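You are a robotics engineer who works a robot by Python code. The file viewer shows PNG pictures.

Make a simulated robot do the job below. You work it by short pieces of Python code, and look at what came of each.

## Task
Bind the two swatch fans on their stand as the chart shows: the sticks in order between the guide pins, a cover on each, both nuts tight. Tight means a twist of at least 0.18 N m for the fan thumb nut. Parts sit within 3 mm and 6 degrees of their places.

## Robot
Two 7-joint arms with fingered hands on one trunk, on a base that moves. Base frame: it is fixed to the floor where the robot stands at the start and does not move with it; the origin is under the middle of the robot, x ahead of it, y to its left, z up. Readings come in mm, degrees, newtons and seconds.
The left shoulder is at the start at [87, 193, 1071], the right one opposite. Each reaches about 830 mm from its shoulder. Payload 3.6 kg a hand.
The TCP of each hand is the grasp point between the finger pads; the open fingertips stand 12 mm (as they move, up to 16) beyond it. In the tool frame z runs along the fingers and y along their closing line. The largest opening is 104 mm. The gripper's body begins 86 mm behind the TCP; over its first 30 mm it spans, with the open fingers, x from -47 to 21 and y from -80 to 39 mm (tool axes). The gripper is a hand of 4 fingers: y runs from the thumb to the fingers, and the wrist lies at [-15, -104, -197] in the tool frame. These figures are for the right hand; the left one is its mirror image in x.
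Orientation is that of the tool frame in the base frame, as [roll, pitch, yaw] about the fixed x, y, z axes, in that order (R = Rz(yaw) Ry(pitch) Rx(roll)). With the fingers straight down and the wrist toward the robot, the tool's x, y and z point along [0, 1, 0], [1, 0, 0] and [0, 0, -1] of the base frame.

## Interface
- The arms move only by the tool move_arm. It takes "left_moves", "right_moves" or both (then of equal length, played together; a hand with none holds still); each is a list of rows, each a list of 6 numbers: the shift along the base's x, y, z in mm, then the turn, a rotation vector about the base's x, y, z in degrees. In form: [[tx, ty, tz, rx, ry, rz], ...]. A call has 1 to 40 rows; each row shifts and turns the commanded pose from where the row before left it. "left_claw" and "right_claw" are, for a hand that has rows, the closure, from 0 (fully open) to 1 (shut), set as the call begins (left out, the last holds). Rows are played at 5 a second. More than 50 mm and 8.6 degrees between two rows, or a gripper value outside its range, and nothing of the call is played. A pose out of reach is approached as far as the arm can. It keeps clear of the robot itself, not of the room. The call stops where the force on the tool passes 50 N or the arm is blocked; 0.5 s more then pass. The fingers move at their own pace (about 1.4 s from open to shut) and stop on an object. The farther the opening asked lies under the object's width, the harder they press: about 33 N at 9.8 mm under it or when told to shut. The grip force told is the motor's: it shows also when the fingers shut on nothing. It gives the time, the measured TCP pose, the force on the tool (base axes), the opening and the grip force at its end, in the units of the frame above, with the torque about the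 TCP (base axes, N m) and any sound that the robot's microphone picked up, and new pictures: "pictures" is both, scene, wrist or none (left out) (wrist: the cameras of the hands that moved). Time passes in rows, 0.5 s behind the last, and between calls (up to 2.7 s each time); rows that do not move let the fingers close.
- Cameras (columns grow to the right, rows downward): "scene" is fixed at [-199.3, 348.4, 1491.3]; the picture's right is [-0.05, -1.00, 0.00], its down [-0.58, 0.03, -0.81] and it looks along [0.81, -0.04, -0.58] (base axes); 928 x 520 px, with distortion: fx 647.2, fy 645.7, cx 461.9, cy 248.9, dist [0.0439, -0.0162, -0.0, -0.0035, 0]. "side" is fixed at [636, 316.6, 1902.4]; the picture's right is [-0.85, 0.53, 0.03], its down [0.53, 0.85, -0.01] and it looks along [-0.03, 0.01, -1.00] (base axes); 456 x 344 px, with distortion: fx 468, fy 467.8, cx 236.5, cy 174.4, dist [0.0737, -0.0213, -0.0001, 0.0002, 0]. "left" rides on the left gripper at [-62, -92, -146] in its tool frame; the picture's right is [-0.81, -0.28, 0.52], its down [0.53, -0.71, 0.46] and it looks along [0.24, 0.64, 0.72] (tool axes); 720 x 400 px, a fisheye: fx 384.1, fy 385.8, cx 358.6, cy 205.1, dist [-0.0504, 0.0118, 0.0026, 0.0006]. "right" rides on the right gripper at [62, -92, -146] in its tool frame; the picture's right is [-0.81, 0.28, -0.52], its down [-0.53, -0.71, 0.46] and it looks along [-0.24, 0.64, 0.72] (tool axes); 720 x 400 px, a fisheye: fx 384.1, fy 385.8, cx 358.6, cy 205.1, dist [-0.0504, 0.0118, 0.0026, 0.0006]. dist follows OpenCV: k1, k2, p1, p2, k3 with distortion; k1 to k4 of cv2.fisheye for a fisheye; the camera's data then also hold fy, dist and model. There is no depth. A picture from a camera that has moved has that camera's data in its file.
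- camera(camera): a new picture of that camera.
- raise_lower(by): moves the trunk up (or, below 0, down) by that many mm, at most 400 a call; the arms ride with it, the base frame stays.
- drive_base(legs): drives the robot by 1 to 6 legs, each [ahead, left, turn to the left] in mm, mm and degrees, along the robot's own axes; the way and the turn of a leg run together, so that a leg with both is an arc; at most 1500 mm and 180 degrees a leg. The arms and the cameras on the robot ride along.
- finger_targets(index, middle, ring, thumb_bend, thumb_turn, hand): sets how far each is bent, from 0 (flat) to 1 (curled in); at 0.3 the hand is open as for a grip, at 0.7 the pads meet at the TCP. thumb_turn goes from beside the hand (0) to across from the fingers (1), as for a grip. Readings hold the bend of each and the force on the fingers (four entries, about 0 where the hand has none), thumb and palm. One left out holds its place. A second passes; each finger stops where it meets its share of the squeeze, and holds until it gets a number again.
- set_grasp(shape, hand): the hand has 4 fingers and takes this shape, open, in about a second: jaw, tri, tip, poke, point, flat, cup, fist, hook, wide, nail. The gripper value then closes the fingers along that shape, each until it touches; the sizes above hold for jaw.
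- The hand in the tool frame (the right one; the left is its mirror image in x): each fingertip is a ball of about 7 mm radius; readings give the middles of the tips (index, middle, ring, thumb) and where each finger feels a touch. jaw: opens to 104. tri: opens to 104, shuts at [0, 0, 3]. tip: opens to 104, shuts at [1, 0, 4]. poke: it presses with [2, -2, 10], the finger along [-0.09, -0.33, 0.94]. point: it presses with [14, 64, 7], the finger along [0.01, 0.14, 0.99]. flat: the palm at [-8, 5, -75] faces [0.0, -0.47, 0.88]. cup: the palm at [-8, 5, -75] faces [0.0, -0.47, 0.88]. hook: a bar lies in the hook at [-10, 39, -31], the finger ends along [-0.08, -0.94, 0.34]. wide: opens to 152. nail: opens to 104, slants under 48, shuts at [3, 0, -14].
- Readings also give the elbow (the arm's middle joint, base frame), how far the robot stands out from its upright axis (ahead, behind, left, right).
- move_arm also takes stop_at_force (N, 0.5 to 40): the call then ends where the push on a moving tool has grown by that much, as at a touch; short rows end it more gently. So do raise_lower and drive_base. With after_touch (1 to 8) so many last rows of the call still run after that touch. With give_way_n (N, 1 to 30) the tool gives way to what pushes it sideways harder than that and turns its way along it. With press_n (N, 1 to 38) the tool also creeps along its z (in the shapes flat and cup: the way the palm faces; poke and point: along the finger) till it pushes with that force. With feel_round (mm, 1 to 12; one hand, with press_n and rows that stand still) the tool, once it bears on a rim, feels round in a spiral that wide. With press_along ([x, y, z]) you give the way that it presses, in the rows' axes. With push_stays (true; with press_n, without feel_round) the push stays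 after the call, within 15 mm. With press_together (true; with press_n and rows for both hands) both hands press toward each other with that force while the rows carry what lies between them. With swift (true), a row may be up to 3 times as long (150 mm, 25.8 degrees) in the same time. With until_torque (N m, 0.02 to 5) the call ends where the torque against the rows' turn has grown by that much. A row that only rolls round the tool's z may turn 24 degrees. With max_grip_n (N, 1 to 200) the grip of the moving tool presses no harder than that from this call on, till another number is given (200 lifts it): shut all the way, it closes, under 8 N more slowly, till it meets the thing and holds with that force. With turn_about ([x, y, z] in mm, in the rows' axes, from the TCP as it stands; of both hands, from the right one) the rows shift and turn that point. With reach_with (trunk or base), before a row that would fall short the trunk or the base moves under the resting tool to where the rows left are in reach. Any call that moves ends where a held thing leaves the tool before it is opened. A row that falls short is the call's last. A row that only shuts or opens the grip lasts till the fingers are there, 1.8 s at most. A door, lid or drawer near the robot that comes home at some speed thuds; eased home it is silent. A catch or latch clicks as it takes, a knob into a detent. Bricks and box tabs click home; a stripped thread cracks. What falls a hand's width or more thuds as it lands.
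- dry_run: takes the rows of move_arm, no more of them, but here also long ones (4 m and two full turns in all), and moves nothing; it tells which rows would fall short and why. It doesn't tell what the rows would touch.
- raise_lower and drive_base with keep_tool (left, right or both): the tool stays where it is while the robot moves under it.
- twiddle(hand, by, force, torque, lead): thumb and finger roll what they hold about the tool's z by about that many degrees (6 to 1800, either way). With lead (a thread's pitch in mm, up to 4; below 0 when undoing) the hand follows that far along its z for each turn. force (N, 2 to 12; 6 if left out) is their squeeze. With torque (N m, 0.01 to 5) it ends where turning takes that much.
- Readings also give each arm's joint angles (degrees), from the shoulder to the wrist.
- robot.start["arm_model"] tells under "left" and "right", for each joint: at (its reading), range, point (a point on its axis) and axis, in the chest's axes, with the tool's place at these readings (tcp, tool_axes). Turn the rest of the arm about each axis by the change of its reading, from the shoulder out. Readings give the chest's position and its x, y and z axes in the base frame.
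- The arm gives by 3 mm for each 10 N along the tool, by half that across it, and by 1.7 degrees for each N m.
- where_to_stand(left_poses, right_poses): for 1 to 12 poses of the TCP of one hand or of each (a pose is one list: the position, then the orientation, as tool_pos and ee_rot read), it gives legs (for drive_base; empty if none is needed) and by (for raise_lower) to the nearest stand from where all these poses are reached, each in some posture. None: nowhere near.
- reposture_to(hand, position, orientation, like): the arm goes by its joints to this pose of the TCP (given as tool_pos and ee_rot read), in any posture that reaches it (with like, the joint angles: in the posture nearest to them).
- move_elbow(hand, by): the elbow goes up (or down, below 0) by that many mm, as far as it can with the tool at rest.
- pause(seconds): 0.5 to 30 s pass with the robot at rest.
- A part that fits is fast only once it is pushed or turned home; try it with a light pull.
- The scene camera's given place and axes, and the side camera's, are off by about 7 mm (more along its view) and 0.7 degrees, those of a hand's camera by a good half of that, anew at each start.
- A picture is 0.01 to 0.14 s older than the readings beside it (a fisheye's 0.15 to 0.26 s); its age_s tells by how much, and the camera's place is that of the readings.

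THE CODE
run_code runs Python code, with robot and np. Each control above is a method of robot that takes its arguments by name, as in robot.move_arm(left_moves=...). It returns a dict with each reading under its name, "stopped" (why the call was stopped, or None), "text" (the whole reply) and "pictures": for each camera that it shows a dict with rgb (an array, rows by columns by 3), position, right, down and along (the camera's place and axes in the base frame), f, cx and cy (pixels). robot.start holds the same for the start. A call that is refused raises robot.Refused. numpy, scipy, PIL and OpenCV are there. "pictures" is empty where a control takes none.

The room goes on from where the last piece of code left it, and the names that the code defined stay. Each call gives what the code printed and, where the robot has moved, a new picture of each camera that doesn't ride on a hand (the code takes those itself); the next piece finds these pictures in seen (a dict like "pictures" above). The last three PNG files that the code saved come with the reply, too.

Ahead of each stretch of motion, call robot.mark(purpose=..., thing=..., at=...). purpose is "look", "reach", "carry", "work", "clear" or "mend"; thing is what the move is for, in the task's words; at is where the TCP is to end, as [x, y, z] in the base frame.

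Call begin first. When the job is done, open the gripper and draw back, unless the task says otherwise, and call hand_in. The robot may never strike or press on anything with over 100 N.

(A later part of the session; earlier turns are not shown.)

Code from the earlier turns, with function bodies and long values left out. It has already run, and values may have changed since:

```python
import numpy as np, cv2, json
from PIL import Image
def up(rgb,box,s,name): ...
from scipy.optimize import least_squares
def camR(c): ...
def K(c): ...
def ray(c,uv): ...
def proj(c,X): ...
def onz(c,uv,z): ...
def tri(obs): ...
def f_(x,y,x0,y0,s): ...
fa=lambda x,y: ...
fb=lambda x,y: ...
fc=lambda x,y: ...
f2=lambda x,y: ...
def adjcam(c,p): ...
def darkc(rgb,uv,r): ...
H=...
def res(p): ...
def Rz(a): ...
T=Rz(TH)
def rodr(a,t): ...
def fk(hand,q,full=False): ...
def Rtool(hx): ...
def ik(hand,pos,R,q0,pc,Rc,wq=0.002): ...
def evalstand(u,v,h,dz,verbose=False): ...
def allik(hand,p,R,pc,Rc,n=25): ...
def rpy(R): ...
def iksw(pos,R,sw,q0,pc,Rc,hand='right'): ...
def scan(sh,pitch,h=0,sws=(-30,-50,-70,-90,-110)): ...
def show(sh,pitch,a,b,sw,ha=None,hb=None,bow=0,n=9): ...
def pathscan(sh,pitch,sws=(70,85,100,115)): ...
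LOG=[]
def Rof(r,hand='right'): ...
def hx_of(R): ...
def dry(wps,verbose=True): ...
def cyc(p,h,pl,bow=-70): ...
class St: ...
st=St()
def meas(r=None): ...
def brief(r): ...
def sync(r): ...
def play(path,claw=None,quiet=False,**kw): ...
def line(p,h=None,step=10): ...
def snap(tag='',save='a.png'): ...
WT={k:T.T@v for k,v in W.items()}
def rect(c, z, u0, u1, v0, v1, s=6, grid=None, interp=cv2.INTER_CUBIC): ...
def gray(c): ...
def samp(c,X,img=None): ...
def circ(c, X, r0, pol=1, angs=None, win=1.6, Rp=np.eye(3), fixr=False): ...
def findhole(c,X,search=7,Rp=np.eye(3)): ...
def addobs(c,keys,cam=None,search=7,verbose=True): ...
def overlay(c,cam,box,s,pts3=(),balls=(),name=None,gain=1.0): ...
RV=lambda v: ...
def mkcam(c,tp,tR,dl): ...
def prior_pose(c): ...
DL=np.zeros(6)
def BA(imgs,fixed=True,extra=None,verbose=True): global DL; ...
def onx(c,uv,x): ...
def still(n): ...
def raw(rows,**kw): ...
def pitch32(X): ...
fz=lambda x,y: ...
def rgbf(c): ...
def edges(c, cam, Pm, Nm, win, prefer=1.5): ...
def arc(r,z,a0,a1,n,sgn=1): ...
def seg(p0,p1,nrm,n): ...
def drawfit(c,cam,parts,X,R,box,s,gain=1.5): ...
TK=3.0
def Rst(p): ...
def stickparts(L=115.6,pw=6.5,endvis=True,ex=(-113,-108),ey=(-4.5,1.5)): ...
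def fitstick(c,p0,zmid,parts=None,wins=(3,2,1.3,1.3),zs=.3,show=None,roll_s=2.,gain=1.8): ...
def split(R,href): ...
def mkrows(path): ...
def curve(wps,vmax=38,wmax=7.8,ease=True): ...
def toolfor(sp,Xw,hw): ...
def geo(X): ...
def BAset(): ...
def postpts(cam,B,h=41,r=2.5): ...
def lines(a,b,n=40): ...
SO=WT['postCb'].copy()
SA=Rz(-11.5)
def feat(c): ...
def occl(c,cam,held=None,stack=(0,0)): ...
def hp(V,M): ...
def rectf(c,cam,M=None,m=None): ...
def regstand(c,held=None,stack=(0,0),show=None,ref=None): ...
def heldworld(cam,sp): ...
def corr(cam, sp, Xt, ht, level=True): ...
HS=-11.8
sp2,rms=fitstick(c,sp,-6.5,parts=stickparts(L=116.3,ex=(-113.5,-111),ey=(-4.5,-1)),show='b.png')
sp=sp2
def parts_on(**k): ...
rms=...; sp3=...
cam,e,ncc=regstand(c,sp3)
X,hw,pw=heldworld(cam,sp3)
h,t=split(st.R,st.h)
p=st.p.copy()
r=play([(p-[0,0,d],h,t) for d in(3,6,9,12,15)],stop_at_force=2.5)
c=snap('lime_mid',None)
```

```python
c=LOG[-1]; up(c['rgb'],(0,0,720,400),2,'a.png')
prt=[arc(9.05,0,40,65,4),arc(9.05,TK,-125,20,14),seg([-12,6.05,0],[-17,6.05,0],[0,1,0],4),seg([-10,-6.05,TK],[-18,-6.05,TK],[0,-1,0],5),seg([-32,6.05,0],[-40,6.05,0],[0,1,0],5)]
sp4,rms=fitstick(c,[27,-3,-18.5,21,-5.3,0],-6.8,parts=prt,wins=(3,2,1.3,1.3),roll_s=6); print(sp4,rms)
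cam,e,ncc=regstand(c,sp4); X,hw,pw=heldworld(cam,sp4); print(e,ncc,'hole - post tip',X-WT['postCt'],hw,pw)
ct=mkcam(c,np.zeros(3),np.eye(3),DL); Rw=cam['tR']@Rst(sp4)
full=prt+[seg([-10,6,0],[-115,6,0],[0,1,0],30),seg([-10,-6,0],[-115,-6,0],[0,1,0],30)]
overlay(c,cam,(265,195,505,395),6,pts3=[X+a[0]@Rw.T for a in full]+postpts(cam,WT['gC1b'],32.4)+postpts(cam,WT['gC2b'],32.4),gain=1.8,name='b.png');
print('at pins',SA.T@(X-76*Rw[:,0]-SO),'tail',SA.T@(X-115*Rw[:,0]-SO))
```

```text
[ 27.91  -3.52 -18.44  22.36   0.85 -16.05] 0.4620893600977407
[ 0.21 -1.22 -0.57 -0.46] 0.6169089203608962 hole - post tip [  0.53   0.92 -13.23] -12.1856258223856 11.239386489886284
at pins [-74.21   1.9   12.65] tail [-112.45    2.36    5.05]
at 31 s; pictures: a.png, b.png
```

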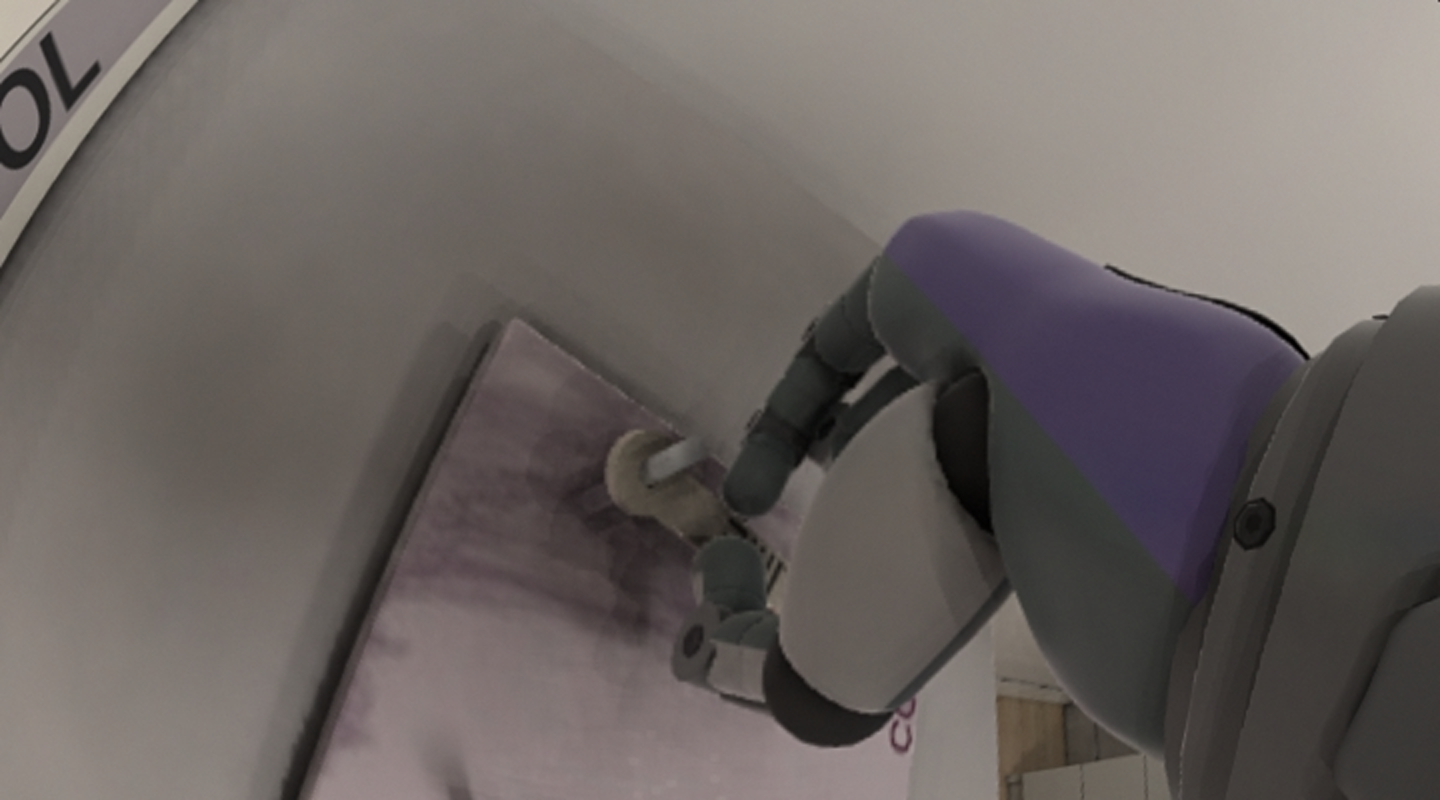

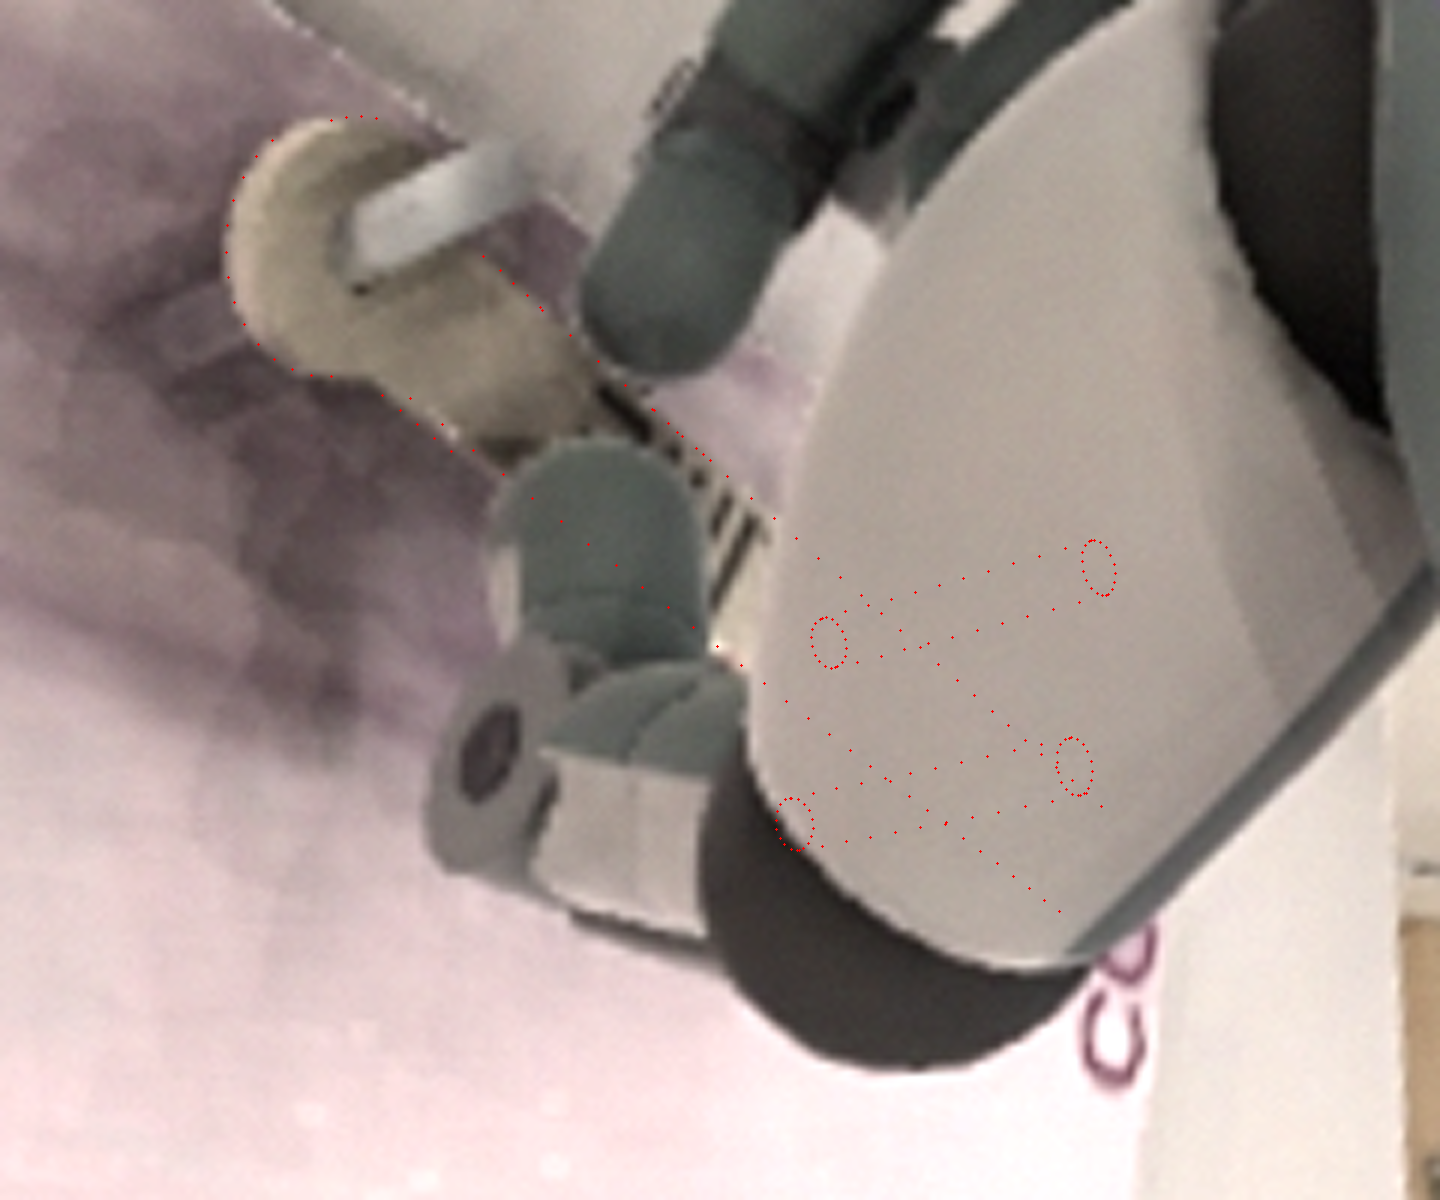

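```python
st.p=np.array([654.1,-589.8,844.0]); st.R=Rtool(h)@RV(t); st.h=h
def play(path,claw=None,quiet=False,**kw):
    rows,p,R=mkrows(path); p0=st.p.copy(); off=meas()[0]-p0
    if claw is not None: kw['right_claw']=float(claw)
    r=robot.move_arm(right_moves=rows,**kw); st.r=r; st.p,st.R,st.h=p,R,path[-1][1]
    if r['stopped']:
        if "row's line" in r['stopped']:
            Q=np.array([p0]+[q[0] for q in path]); s=np.linspace(0,len(path),400); Z=np.stack([np.interp(s,np.arange(len(Q)),Q[:,i]) for i in range(3)],1)
            st.p=Z[np.linalg.norm(Z+off-meas()[0],axis=1).argmin()]
        else: sync(r)
    if not quiet: brief(r)
    return r
def brief(r):
    p,R=meas(r); h=np.degrees(np.arctan2(R[1,0],R[0,0]))
    print('t',r['t'],'tcp',p.round(1),'hx %.1f'%h,'| cmd',st.p.round(1),'%.1f'%st.h,'| F',(T.T@np.array(r['right_ft_force'])).round(1),'M',(T.T@np.array(r['right_wrist_torque'])).round(2),'w',r['right_width'],'g',r['right_grasp_force'],'ff',r['right_finger forces'][:5],'touch',r.get('right_touch'))
    extra=[l for l in r['text'].split('\n') if not l.startswith(('left_','right_','t:','trunk','robot x','stands','chest','stops so','right joints allow'))]
    if extra: print('  ',extra)
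p=st.p.copy()
r=play([(p-[0,0,d],h,t) for d in(0,2,4,6,8,10)],claw=1.0,max_grip_n=3,stop_at_force=4)
c=snap('lime_mid2',None)
overlay(c,cam,(265,195,505,395),6,gain=1.8,name='a.png');
```

```text
t 32.6 tcp [ 654.3 -587.5  834.9] hx -17.2 | cmd [ 654.1 -589.8  834. ] -17.2 | F [0.2 1.1 0.3] M [ 0.03 -0.01 -0.02] w 8.3 g 3.0 ff [1.6, 0.1, 0.0, 0.0, 2.2] touch [[5.2, 5.9, -7.2], None, None, [8.6, -6.1, -7.6]]
at 33 s; pictures: scene, side, a.png
```

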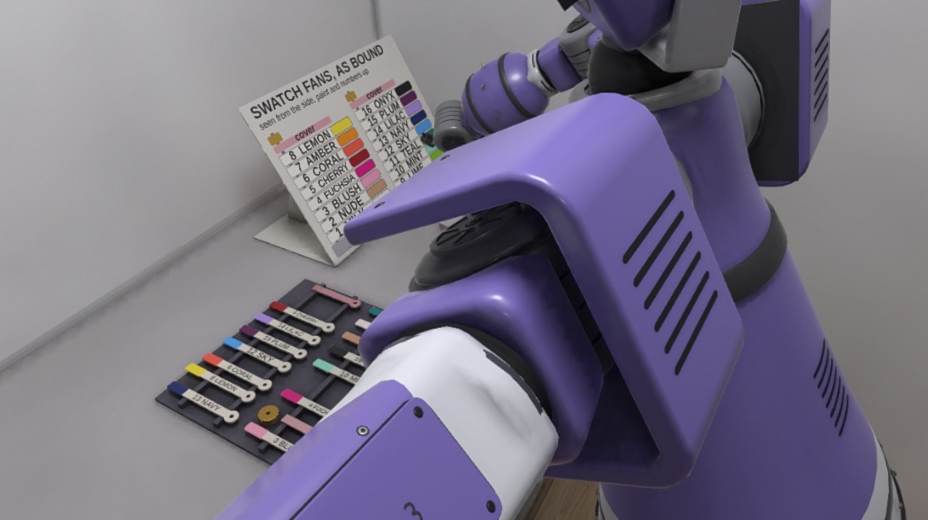

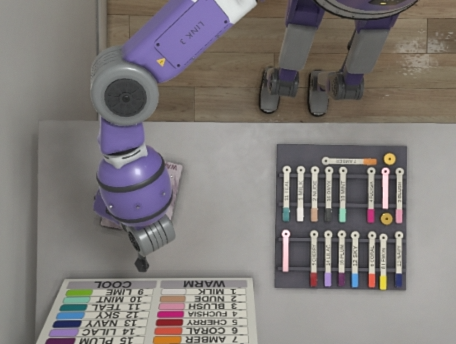

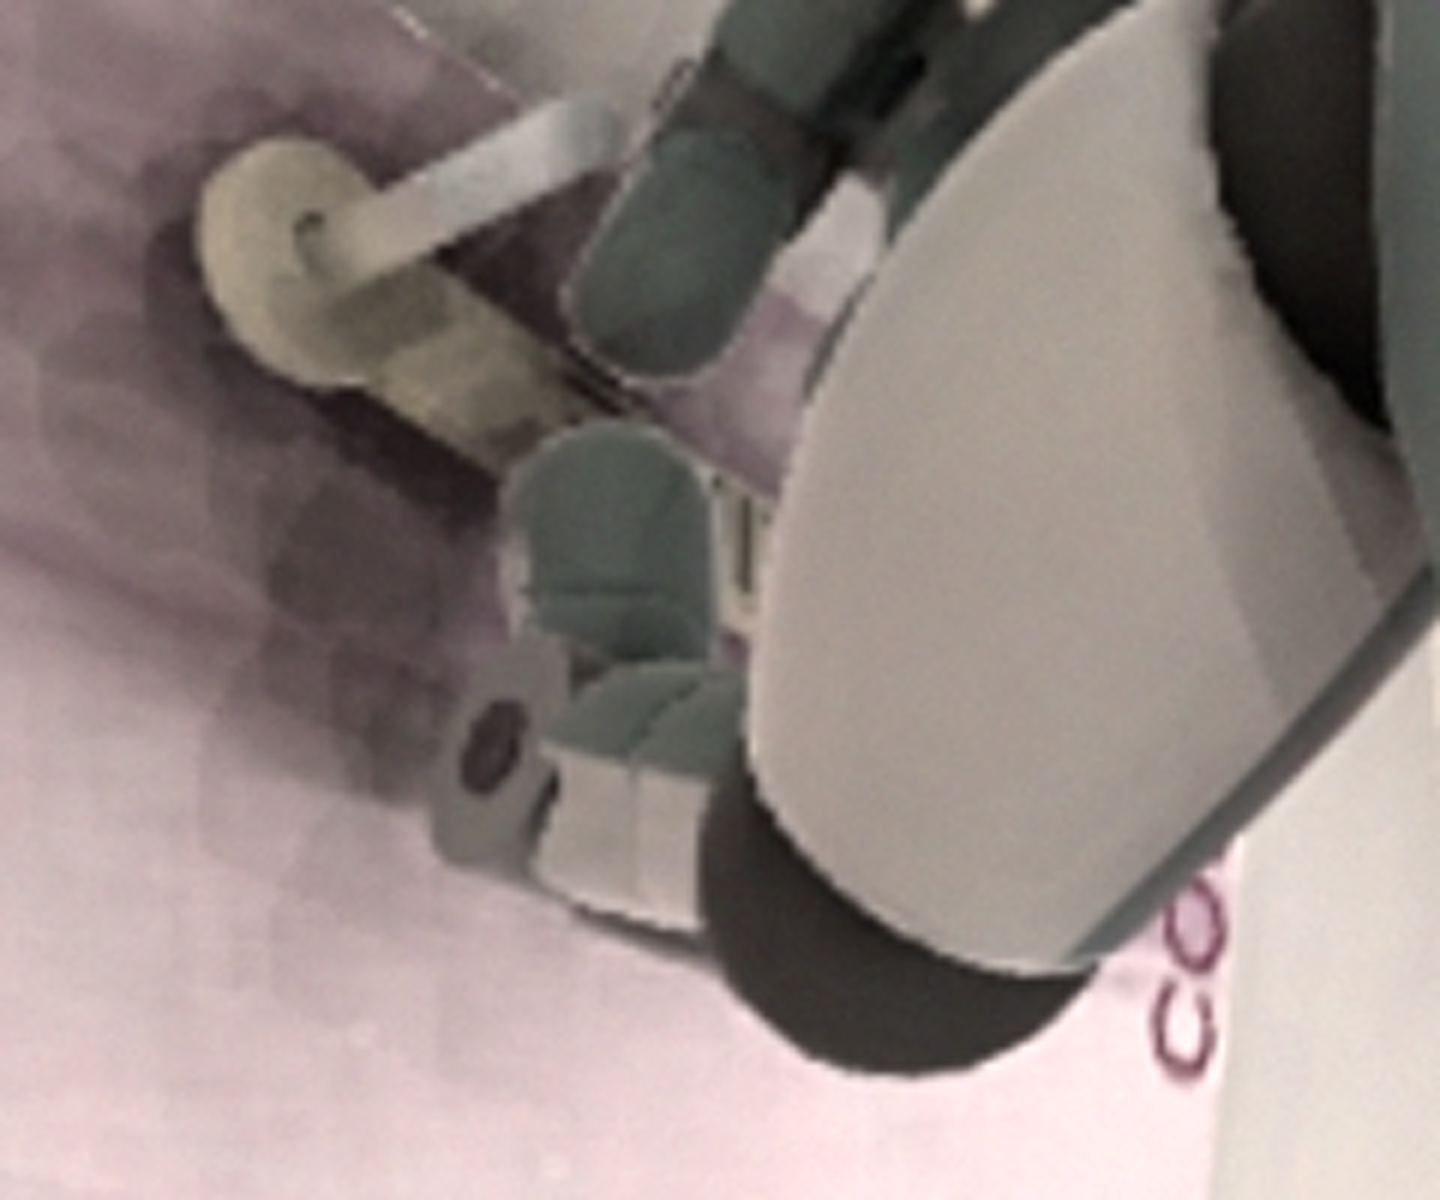

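```python
p=st.p.copy()
r=play([(p-[0,0,d],h,t) for d in(3,6,8.5)],stop_at_force=3)
c=snap('lime_down',None); ia=overlay(c,cam,(265,195,505,395),3,gain=1.8)
robot.mark(purpose='clear',thing='stick 9 LIME',at=[float(a) for a in T@np.array([645,-575,900])])
p=st.p.copy()
r=play([(p,h,t),(p+[0,0,1],h,t)]+curve([(p+[0,0,45],h,t),(p+[-12,25,78],h-6,t*.3)],vmax=28),claw=0.8)
c=snap('lime_placed','a.png'); ib=overlay(c,cam,(265,195,505,395),3,gain=1.8); Image.fromarray(np.hstack([ia,ib])).save('b.png')
```

```text
t 34.0 tcp [ 654.4 -587.3  828.5] hx -17.2 | cmd [ 654.1 -589.8  827.6] -17.2 | F [-0.3  1.4  1.3] M [-0.02 -0.02  0.01] w 5.4 g 3.4 ff [1.5, 0.0, 0.0, 0.1, 1.5] touch [[8.2, 4.4, -7.7], None, None, [3.6, -4.9, -7.3]]
   ["stopped in row 3 (right hand): the force on the tool changed by as much as was asked; the commanded pose now lies on the row's line, as far along as the tool got"]
t 36.3 tcp [ 642.5 -563.8  905.5] hx -23.0 | cmd [ 642.1 -564.8  905.6] -23.2 | F [ 0.3 -0.1  0.3] M [0.02 0.01 0.  ] w 21.0 g 0.0 ff [0.0, 0.0, 0.1, 0.0, 0.0] touch None
at 36 s; pictures: scene, side, a.png, b.png
```

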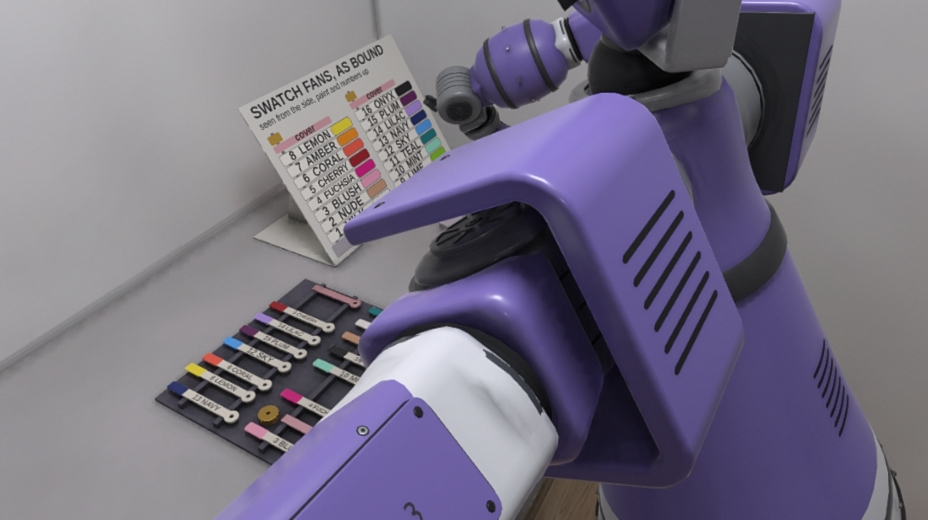

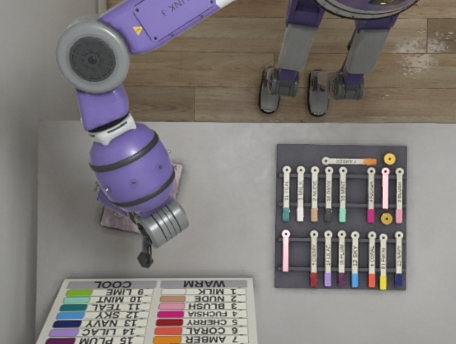

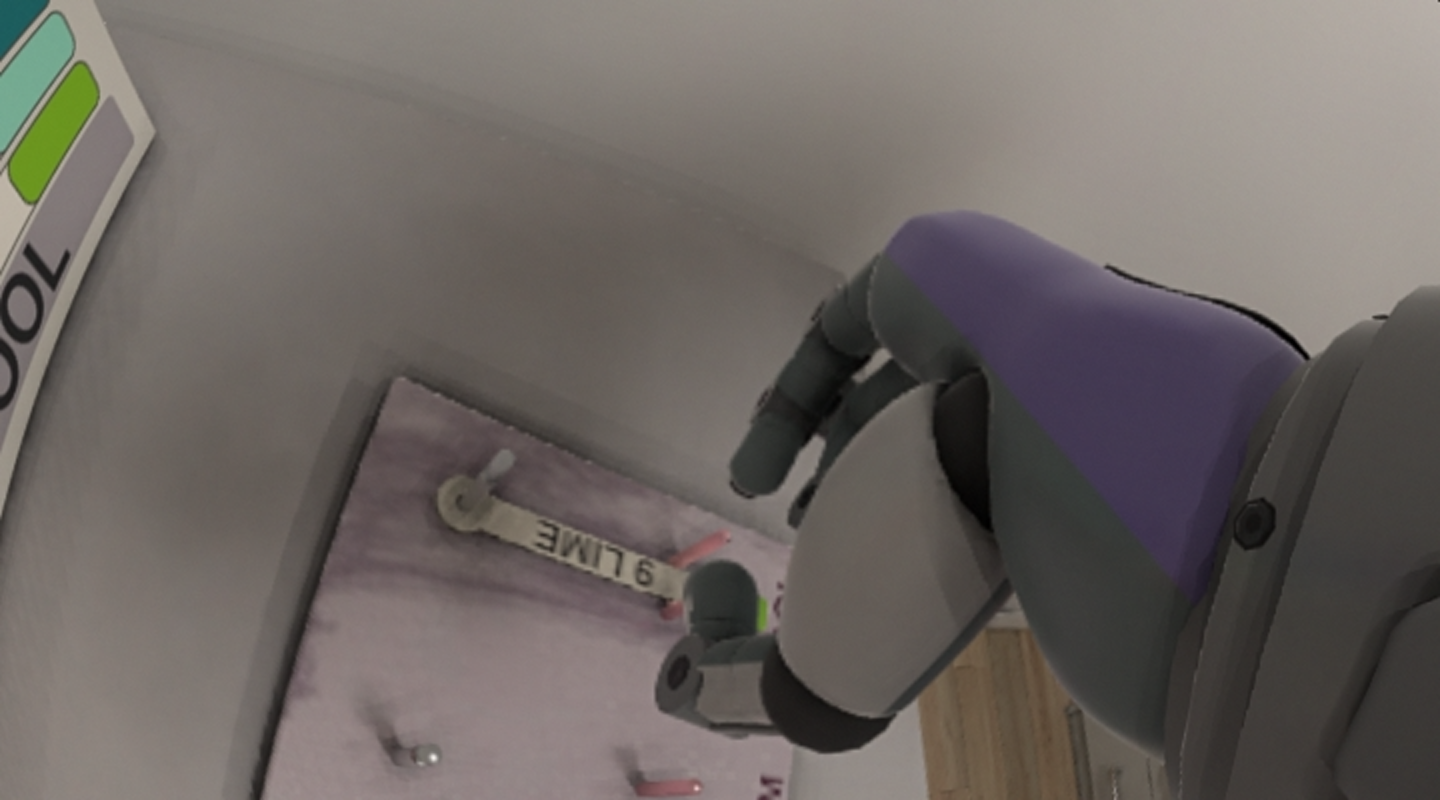

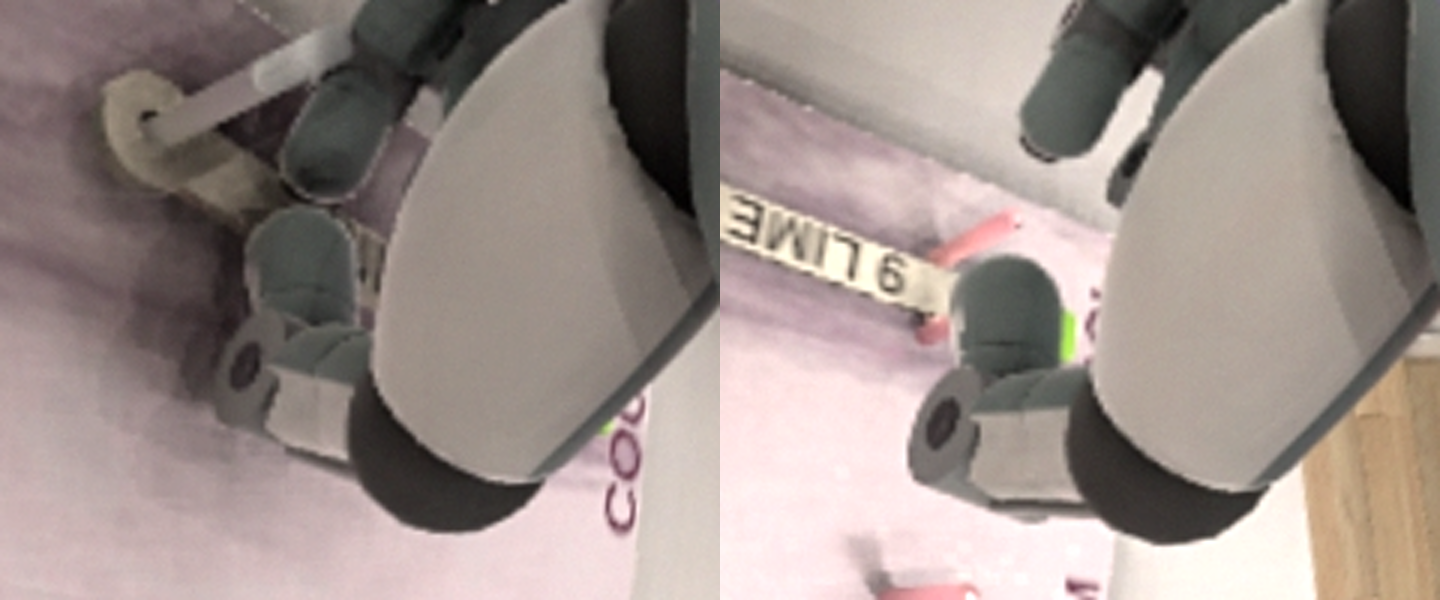

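```python
def at(p): return [float(a) for a in T@np.array(p,float)]
robot.mark(purpose='reach',thing='stick 10 MINT',at=at([615.6,-91.3,839.5]))
r=robot.set_grasp(shape='tri',hand='right'); st.r=r; print(r['right_fingertips'])
path=curve([([565,-350,915],-96),([612,-105,885],-172),([615.3,-93.2,862],-180)])
rows,_,_=mkrows(path); print(len(rows),robot.dry_run(right_moves=rows)['text'])
r=play(path,claw=0.82,max_grip_n=12); print(r['right_fingertips'],r['right_joint angles'])
c=snap('mint_pre'); cm=mkcam(c,*prior_pose(c),DL); addobs(c,['mint','fuchsia','covA','blush','nutA','onyx','nude','milk','teal','amber'],cm)
```

```text
[[8.0, 56.5, 3.0], [-8.9, 53.2, 2.9], [-24.5, -7.5, -55.9], [-0.6, -58.2, 1.2]]
22 every row is in reach
right fingertips at the last pose, as now bent (base frame): [[354.0, 493.0, 860.0], [364.0, 508.0, 859.0], [427.0, 487.0, 919.0], [457.0, 438.0, 860.0]]
t 42.1 tcp [616.3 -91.9 862.3] hx -179.9 | cmd [615.3 -93.2 862. ] -180.0 | F [0.7 0.1 0.7] M [-0.02  0.03  0.02] w 17.0 g 0.1 ff [0.0, 0.0, 0.1, 0.0, 0.1] touch None
[[9.6, 16.8, 3.5], [-8.4, 16.3, 3.1], [-24.6, -7.3, -54.5], [0.6, -16.1, 3.1]] [86.4, 35.8, -102.4, 104.1, -95.3, 37.0, 150.3]
   mint [0.15 1.66 0.  ] r 2.79 e 0.15 s 145 
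   fuchsia [0.76 1.22 0.  ] r 2.78 e 0.19 s 131 
   covA [0.99 1.07 0.  ] r 2.70 e 0.25 s 79 
   blush [1.61 1.1  0.  ] r 2.41 e 0.16 s 147 
   nutA [1.71 1.18 0.  ] r 2.34 e 0.28 s 37 
   onyx [-0.1   1.78  0.  ] r 2.79 e 0.09 s 154 
   nude [-0.5   2.03  0.  ] r 2.81 e 0.09 s 157 
   amber [-0.24  2.36  0.  ] r 2.89 e 0.10 s 125
at 42 s; pictures: scene, side, a.png
```

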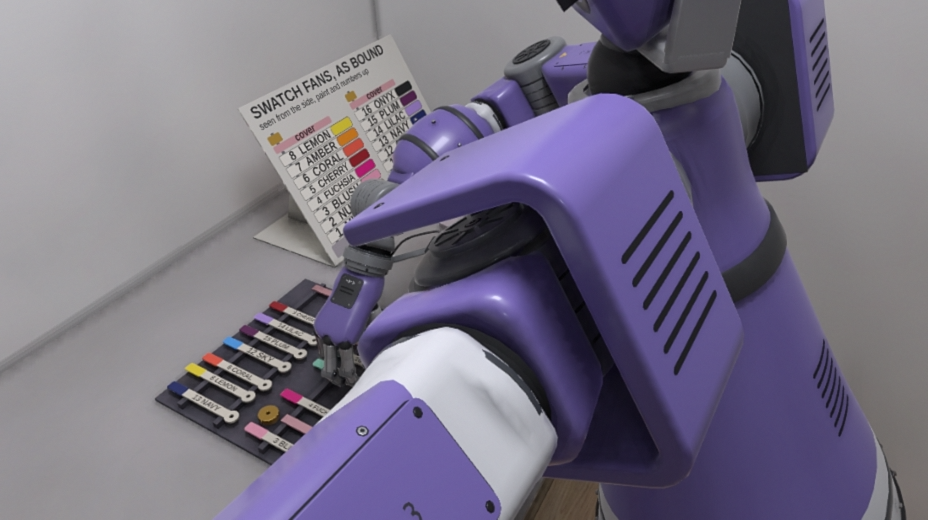

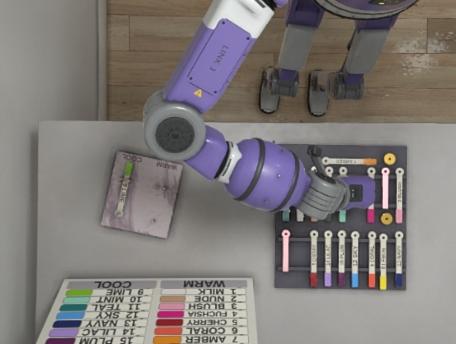

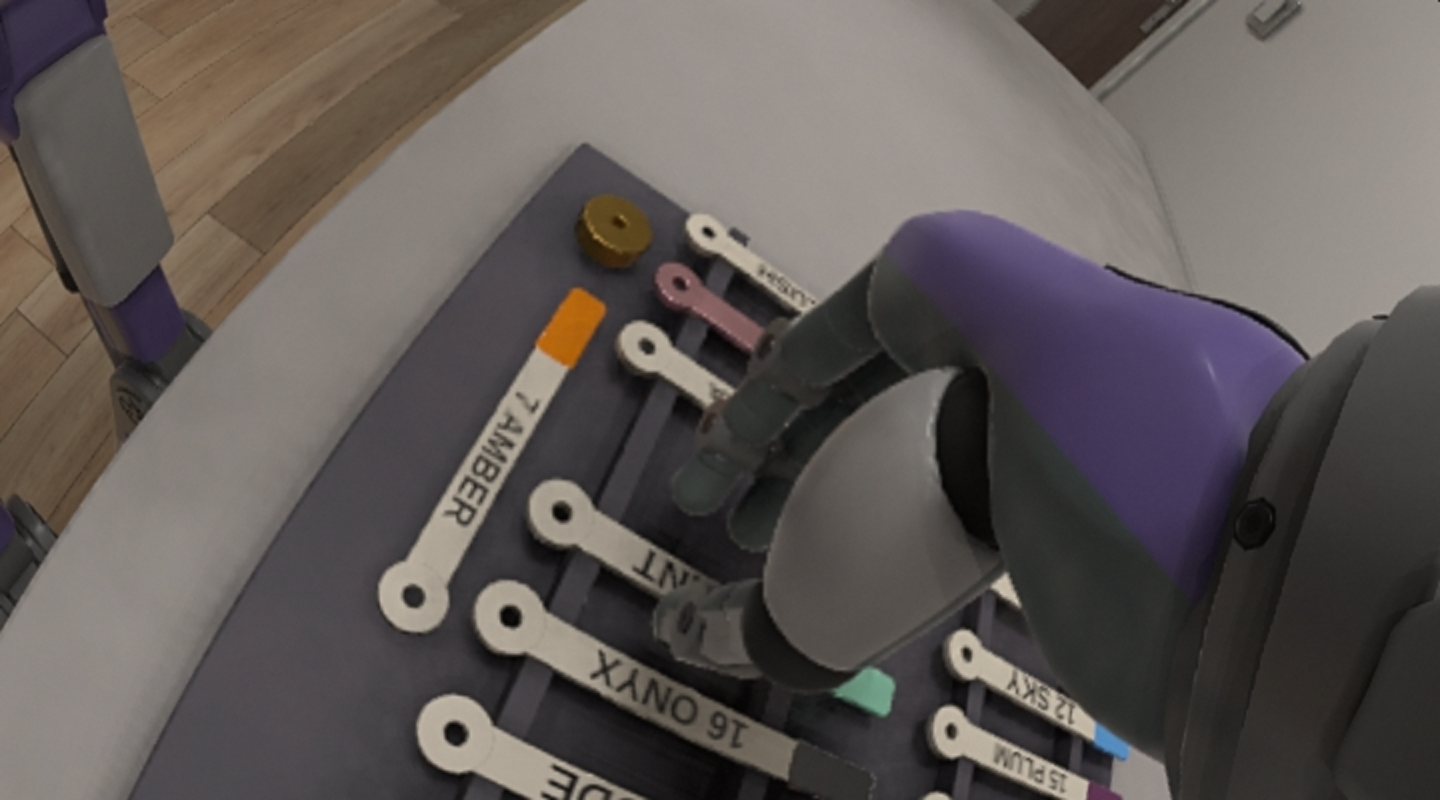

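```python
addobs(c,['sky','plum'],cm)
DL_old=DL.copy(); WT_old={k:v.copy() for k,v in WT.items()}
s=BA(BAset(),extra=geo); print(c['cam']['tp'])
for k in('mint','teal','sky','navy','amber','postCt','postWt','st3'): print(k,WT[k],WT[k]-WT_old[k])
cm=c['cam']; print('mint in tool',cm['tR'].T@(WT['mint']-cm['tp']))
```

```text
sky [0.19 0.38 0.  ] r 2.62 e 0.24 s 147 
   plum [-0.46  0.48  0.  ] r 2.65 e 0.18 s 141 
delta [-0.3  -0.95 -0.05 -0.1   0.03  0.04] sd [0.44 0.51 0.76 0.08 0.08 0.1 ] rms 0.5730920864590435
   0 [-10.76   5.39   9.23   0.81  -0.75   0.62]
   1 [ 0.84  3.32 -4.48 -0.07  0.02  0.33]
   2 [-0.94  2.55  0.83  0.1   0.05 -0.28]
   start [-0.56 -0.15 -0.09  0.01  0.04 -0.01]
   afterdrive [ 0.49  0.34 -0.18  0.03 -0.04 -0.05]
   lime_hover [ 0.74 -0.22  0.1  -0.03 -0.    0.  ]
   lime_low [-0.47 -0.    1.7   0.01 -0.04 -0.01]
   lime_press [ 0.3  -0.26 -0.77 -0.02  0.01 -0.03]
   lime_press2 [-0.83 -0.13 -0.72  0.    0.01 -0.02]
   lime_press3 [ 0.41  0.12  0.06  0.01  0.01 -0.  ]
   stand_way [-0.    1.4   0.01  0.02 -0.    0.02]
   mint_pre [-0.1  -0.54  0.58  0.01  0.03  0.51]
[616.03 -91.84 862.9 ]
mint [582.05 -90.49 838.36] [-0.31  0.7   0.54]
teal [ 582.41 -218.38  838.36] [-0.12  0.7   0.53]
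sky [727.92 -61.35 838.36] [-0.31  0.92  0.56]
navy [726.12  37.64 838.11] [-0.45  0.89  0.54]
amber [ 560.05 -127.6   828.53] [-0.41  0.88  0.9 ]
postCt [ 685.36 -594.82  871.28] [0.55 0.69 0.38]
postWt [ 701.3  -515.41  871.26] [0.42 0.79 0.38]
st3 [ 740.74 -488.52  830.57] [0.39 0.88 0.38]
mint in tool [34.01  1.71 24.48]
at 42 s; pictures: none, as the robot has not moved
```

```python
WT_new={k:v.copy() for k,v in WT.items()}; DL_new=DL.copy(); DL=DL_old.copy(); WT.update({k:v.copy() for k,v in WT_old.items()})
GONE={'lime'}
def visible(cam,X,pad=14):
    u=proj(cam,X); 
    if not(10<u[0]<710 and 10<u[1]<390): return False
    x,y=int(u[0]),int(u[1]); return TRIM[max(0,y-pad):y+pad,max(0,x-pad):x+pad].max()==0
TRIM=np.zeros((400,720),np.uint8)
cv2.fillPoly(TRIM,[(np.array([(870,255),(905,212),(985,207),(1440,285),(1440,800),(1160,800),(1060,700),(1005,580),(880,660),(830,695),(680,670),(650,620),(690,580),(668,490),(705,400),(760,320)])/2).astype(np.int32)],1)
def pnp(c,verbose=False):
    tp,tR=prior_pose(c); cam=mkcam(c,tp,tR,DL); c['obs']={}
    ks=[k for k in H if k not in GONE and visible(cam,WT[k],8) and np.linalg.norm(WT[k]-cam['position'])<300 and k[:3]!='nut']
    addobs(c,ks,cam,search=4,verbose=False); ks=list(c['obs']); X=np.array([WT[k] for k in ks]).reshape(-1,3); U=np.array([c['obs'][k] for k in ks]).reshape(-1,2)
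    cam_=lambda e:mkcam(c,tp+e[:3],RV(e[3:])@tR,DL)
    f=lambda e:np.r_[((proj(cam_(e),X)-U)/.4).ravel() if ks else [],e[:2]/1.2,e[2]/.7,e[3:5]/.15,e[5]/.5]
    s=least_squares(f,np.zeros(6),loss='soft_l1'); c['cam']=cam_(s.x)
    if verbose: print('pnp',ks,s.x,'rms px %.2f'%(np.sqrt(np.mean(s.fun[:-6]**2))*.4 if ks else 0))
    return c['cam']
def locate(c,name,verbose=True):
    cam=pnp(c,verbose); X,r_,e,s_=findhole(cam,WT[name],5); assert s_>25 and e<.4,(s_,e)
    xt=cam['tR'].T@(X-cam['tp'])
    if verbose: print(name,'hole',X,'in tool',xt,'tool',cam['tp'])
    return cam,X,xt
GX_=36.; GZ_=1.9   # hole centre (top face) in the tool frame at the grasp
cam,X,xt=locate(c,'mint')
d=cam['tR']@(xt-[GX_,0.3,GZ_]); print(d)
p=st.p+d
r=play([(p+[0,0,14],-180),(p+[0,0,6],-180),(p+[0,0,1.5],-180),(p,-180)])
c=snap('mint_down',None); cam,X,xt=locate(c,'mint'); ia=overlay(c,cam,(260,200,480,380),3,gain=1.5)
r=raw(still(3),right_claw=1.0,max_grip_n=12); brief(r); print(r['right_fingertips'])
c=snap('mint_shut',None); cam,X,xt=locate(c,'mint'); ib=overlay(c,cam,(260,200,480,380),3,gain=1.5)
Image.fromarray(np.hstack([ia,ib])).save('a.png')
```

```text
pnp ['nude', 'onyx', 'mint', 'fuchsia', 'covA', 'blush', 'plum', 'sky', 'amber'] [-0.22 -1.81  0.7   0.04  0.06  0.57] rms px 0.19
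mint hole [582.36 -91.24 837.81] in tool [33.55  2.24 25.16] tool [615.91 -93.11 863.02]
[  2.45   1.99 -23.26]
t 43.2 tcp [617.8 -88.7 839.9] hx -179.7 | cmd [617.8 -91.2 838.7] -180.0 | F [ 0.1  0.1 -0.4] M [0.01 0.01 0.  ] w 17.0 g 0.0 ff [0.0, 0.0, 0.0, 0.1, 0.0] touch None
pnp ['nude', 'onyx', 'mint', 'fuchsia', 'covA', 'blush', 'plum', 'sky', 'amber'] [-0.05 -2.18 -0.04  0.05  0.04 -0.01] rms px 0.26
mint hole [582.4  -91.16 837.81] in tool [35.4  -0.82  1.8 ] tool [617.79 -90.19 839.71]
t 44.5 tcp [617.8 -88.7 840.1] hx -179.7 | cmd [617.8 -91.2 838.7] -180.0 | F [ 0.1  0.6 -0.6] M [-0.    0.02 -0.01] w 5.1 g 0.0 ff [0.1, 0.1, 0.0, 0.0, 0.1] touch None
[[8.3, 6.4, 3.5], [-8.8, 7.6, 2.1], [-25.2, -6.7, -59.0], [0.5, -2.2, -0.4]]
pnp ['nude', 'onyx', 'fuchsia', 'covA', 'blush', 'plum', 'sky', 'amber'] [-0.41 -1.32 -0.8   0.04  0.03 -0.04] rms px 0.25
Traceback (most recent call last):
  File "code46", line 31, in <module>
    c=snap('mint_shut',None); cam,X,xt=locate(c,'mint'); ib=overlay(c,cam,(260,200,480,380),3,gain=1.5)
                                       ~~~~~~^^^^^^^^^^
  File "code46", line 20, in locate
    cam=pnp(c,verbose); X,r_,e,s_=findhole(cam,WT[name],5); assert s_>25 and e<.4,(s_,e)
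                                                                   ^^^^^^^^^^^^^^
AssertionError: (np.float64(3.901259910759059), 0.35954096823600135)
at 45 s; pictures: scene, side
```

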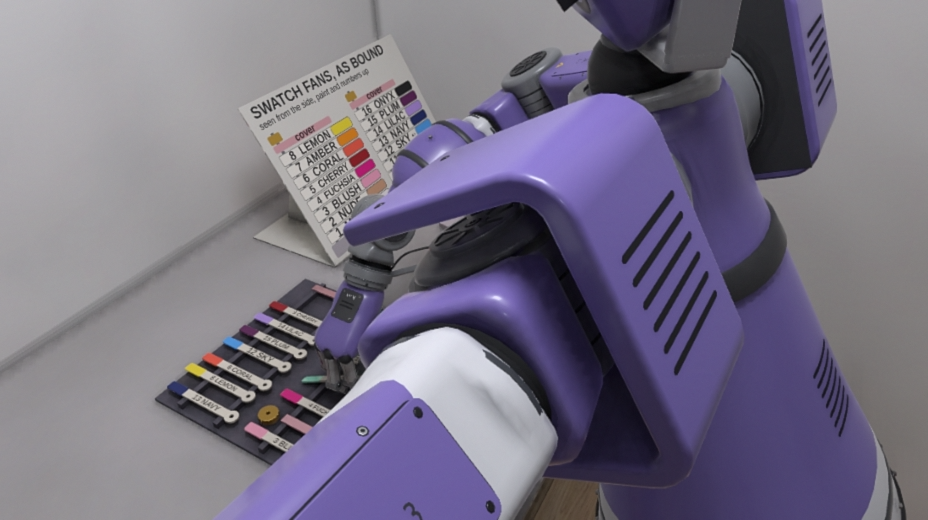

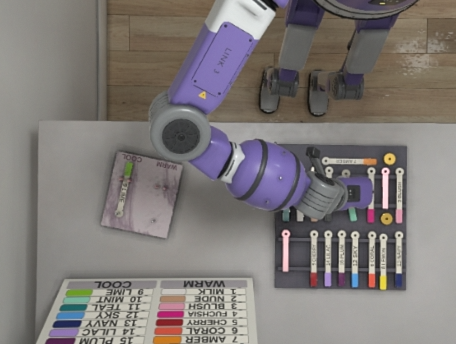

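```python
c=LOG[-1]; up(c['rgb'],(0,0,720,400),2,'a.png')
ib=overlay(c,cam,(240,200,480,400),3,gain=1.7); ia=overlay(LOG[-2],cam,(240,200,480,400),3,gain=1.7)
Image.fromarray(np.hstack([ia,ib])).save('b.png')
c2=snap('x',None); LOG.pop(); print(np.abs(c2['rgb'].astype(float)-c['rgb']).mean())
A1=cv2.resize(seen['scene']['rgb'][330:430,270:390],None,fx=7,fy=7,interpolation=cv2.INTER_CUBIC); A2=cv2.resize(seen['side']['rgb'][140:240,290:410],None,fx=7,fy=7,interpolation=cv2.INTER_CUBIC)
Image.fromarray(np.hstack([A1,A2])).save('c.png'); print(st.r['text'])
```

```text
3.2155729166666664
t: 44.5
left_tool_pos: [-13.1, 706.7, 1317.3]
left_ee_rot: [179.8, 0.1, 145.3]
left_ft_force: [0.3, 0.1, 0.0]
left_mean force: [-0.09, -0.03, 0.14]
left_wrist_torque: [0.0, -0.01, 0.03]
left_width: 103.6
left_grasp_force: 0.0
left_shape: jaw
left_bend: [0.3, 0.3, 0.3, 0.3, 0.97]
left_finger forces: [0.0, 0.0, 0.1, 0.1, 0.1, 0.1]
left_fingertips: [[-5.7, 58.3, 3.2], [11.0, 58.7, 3.6], [27.8, 60.1, -0.1], [-0.4, -58.6, 1.9]]
left_joint angles: [75.6, 102.8, -16.4, 99.5, 102.7, -93.0, 5.7]
left_elbow: [-210.1, 451.4, 1322.7]
right_tool_pos: [406.8, 473.4, 840.1]
right_ee_rot: [179.9, 0.2, -122.2]
right_ft_force: [-0.4, 0.4, -0.6]
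right_mean force: [-0.03, 0.03, 0.1]
right_wrist_torque: [-0.02, 0.01, -0.01]
right_width: 5.1
right_grasp_force: 0.0
right_shape: tri
right_bend: [0.7, 0.71, 0.97, 0.73, 1.0]
right_finger forces: [0.1, 0.1, 0.0, 0.0, 0.1, 0.0]
right_fingertips: [[8.3, 6.4, 3.5], [-8.8, 7.6, 2.1], [-25.2, -6.7, -59.0], [0.5, -2.2, -0.4]]
right_joint angles: [83.8, 34.3, -102.7, 100.5, -95.4, 35.4, 147.7]
right_elbow: [646.0, 205.6, 1147.5]
right joints allow a turn about the tool's z of: [10.0, -290.0]
trunk travel left (down, up): [-490.0, 47.0]
robot x, y, heading: [195.8, 166.1, 55.4]
stands out: [456.0, 260.0, 575.0, 413.0]
chest position: [209.7, 181.6, 1271.1]
chest axes: [[0.5447, 0.7842, -0.2972], [-0.8213, 0.5705, 0.0], [0.1696, 0.2441, 0.9548]]
stops so far: 1
at 45 s; pictures: a.png, b.png, c.png
```

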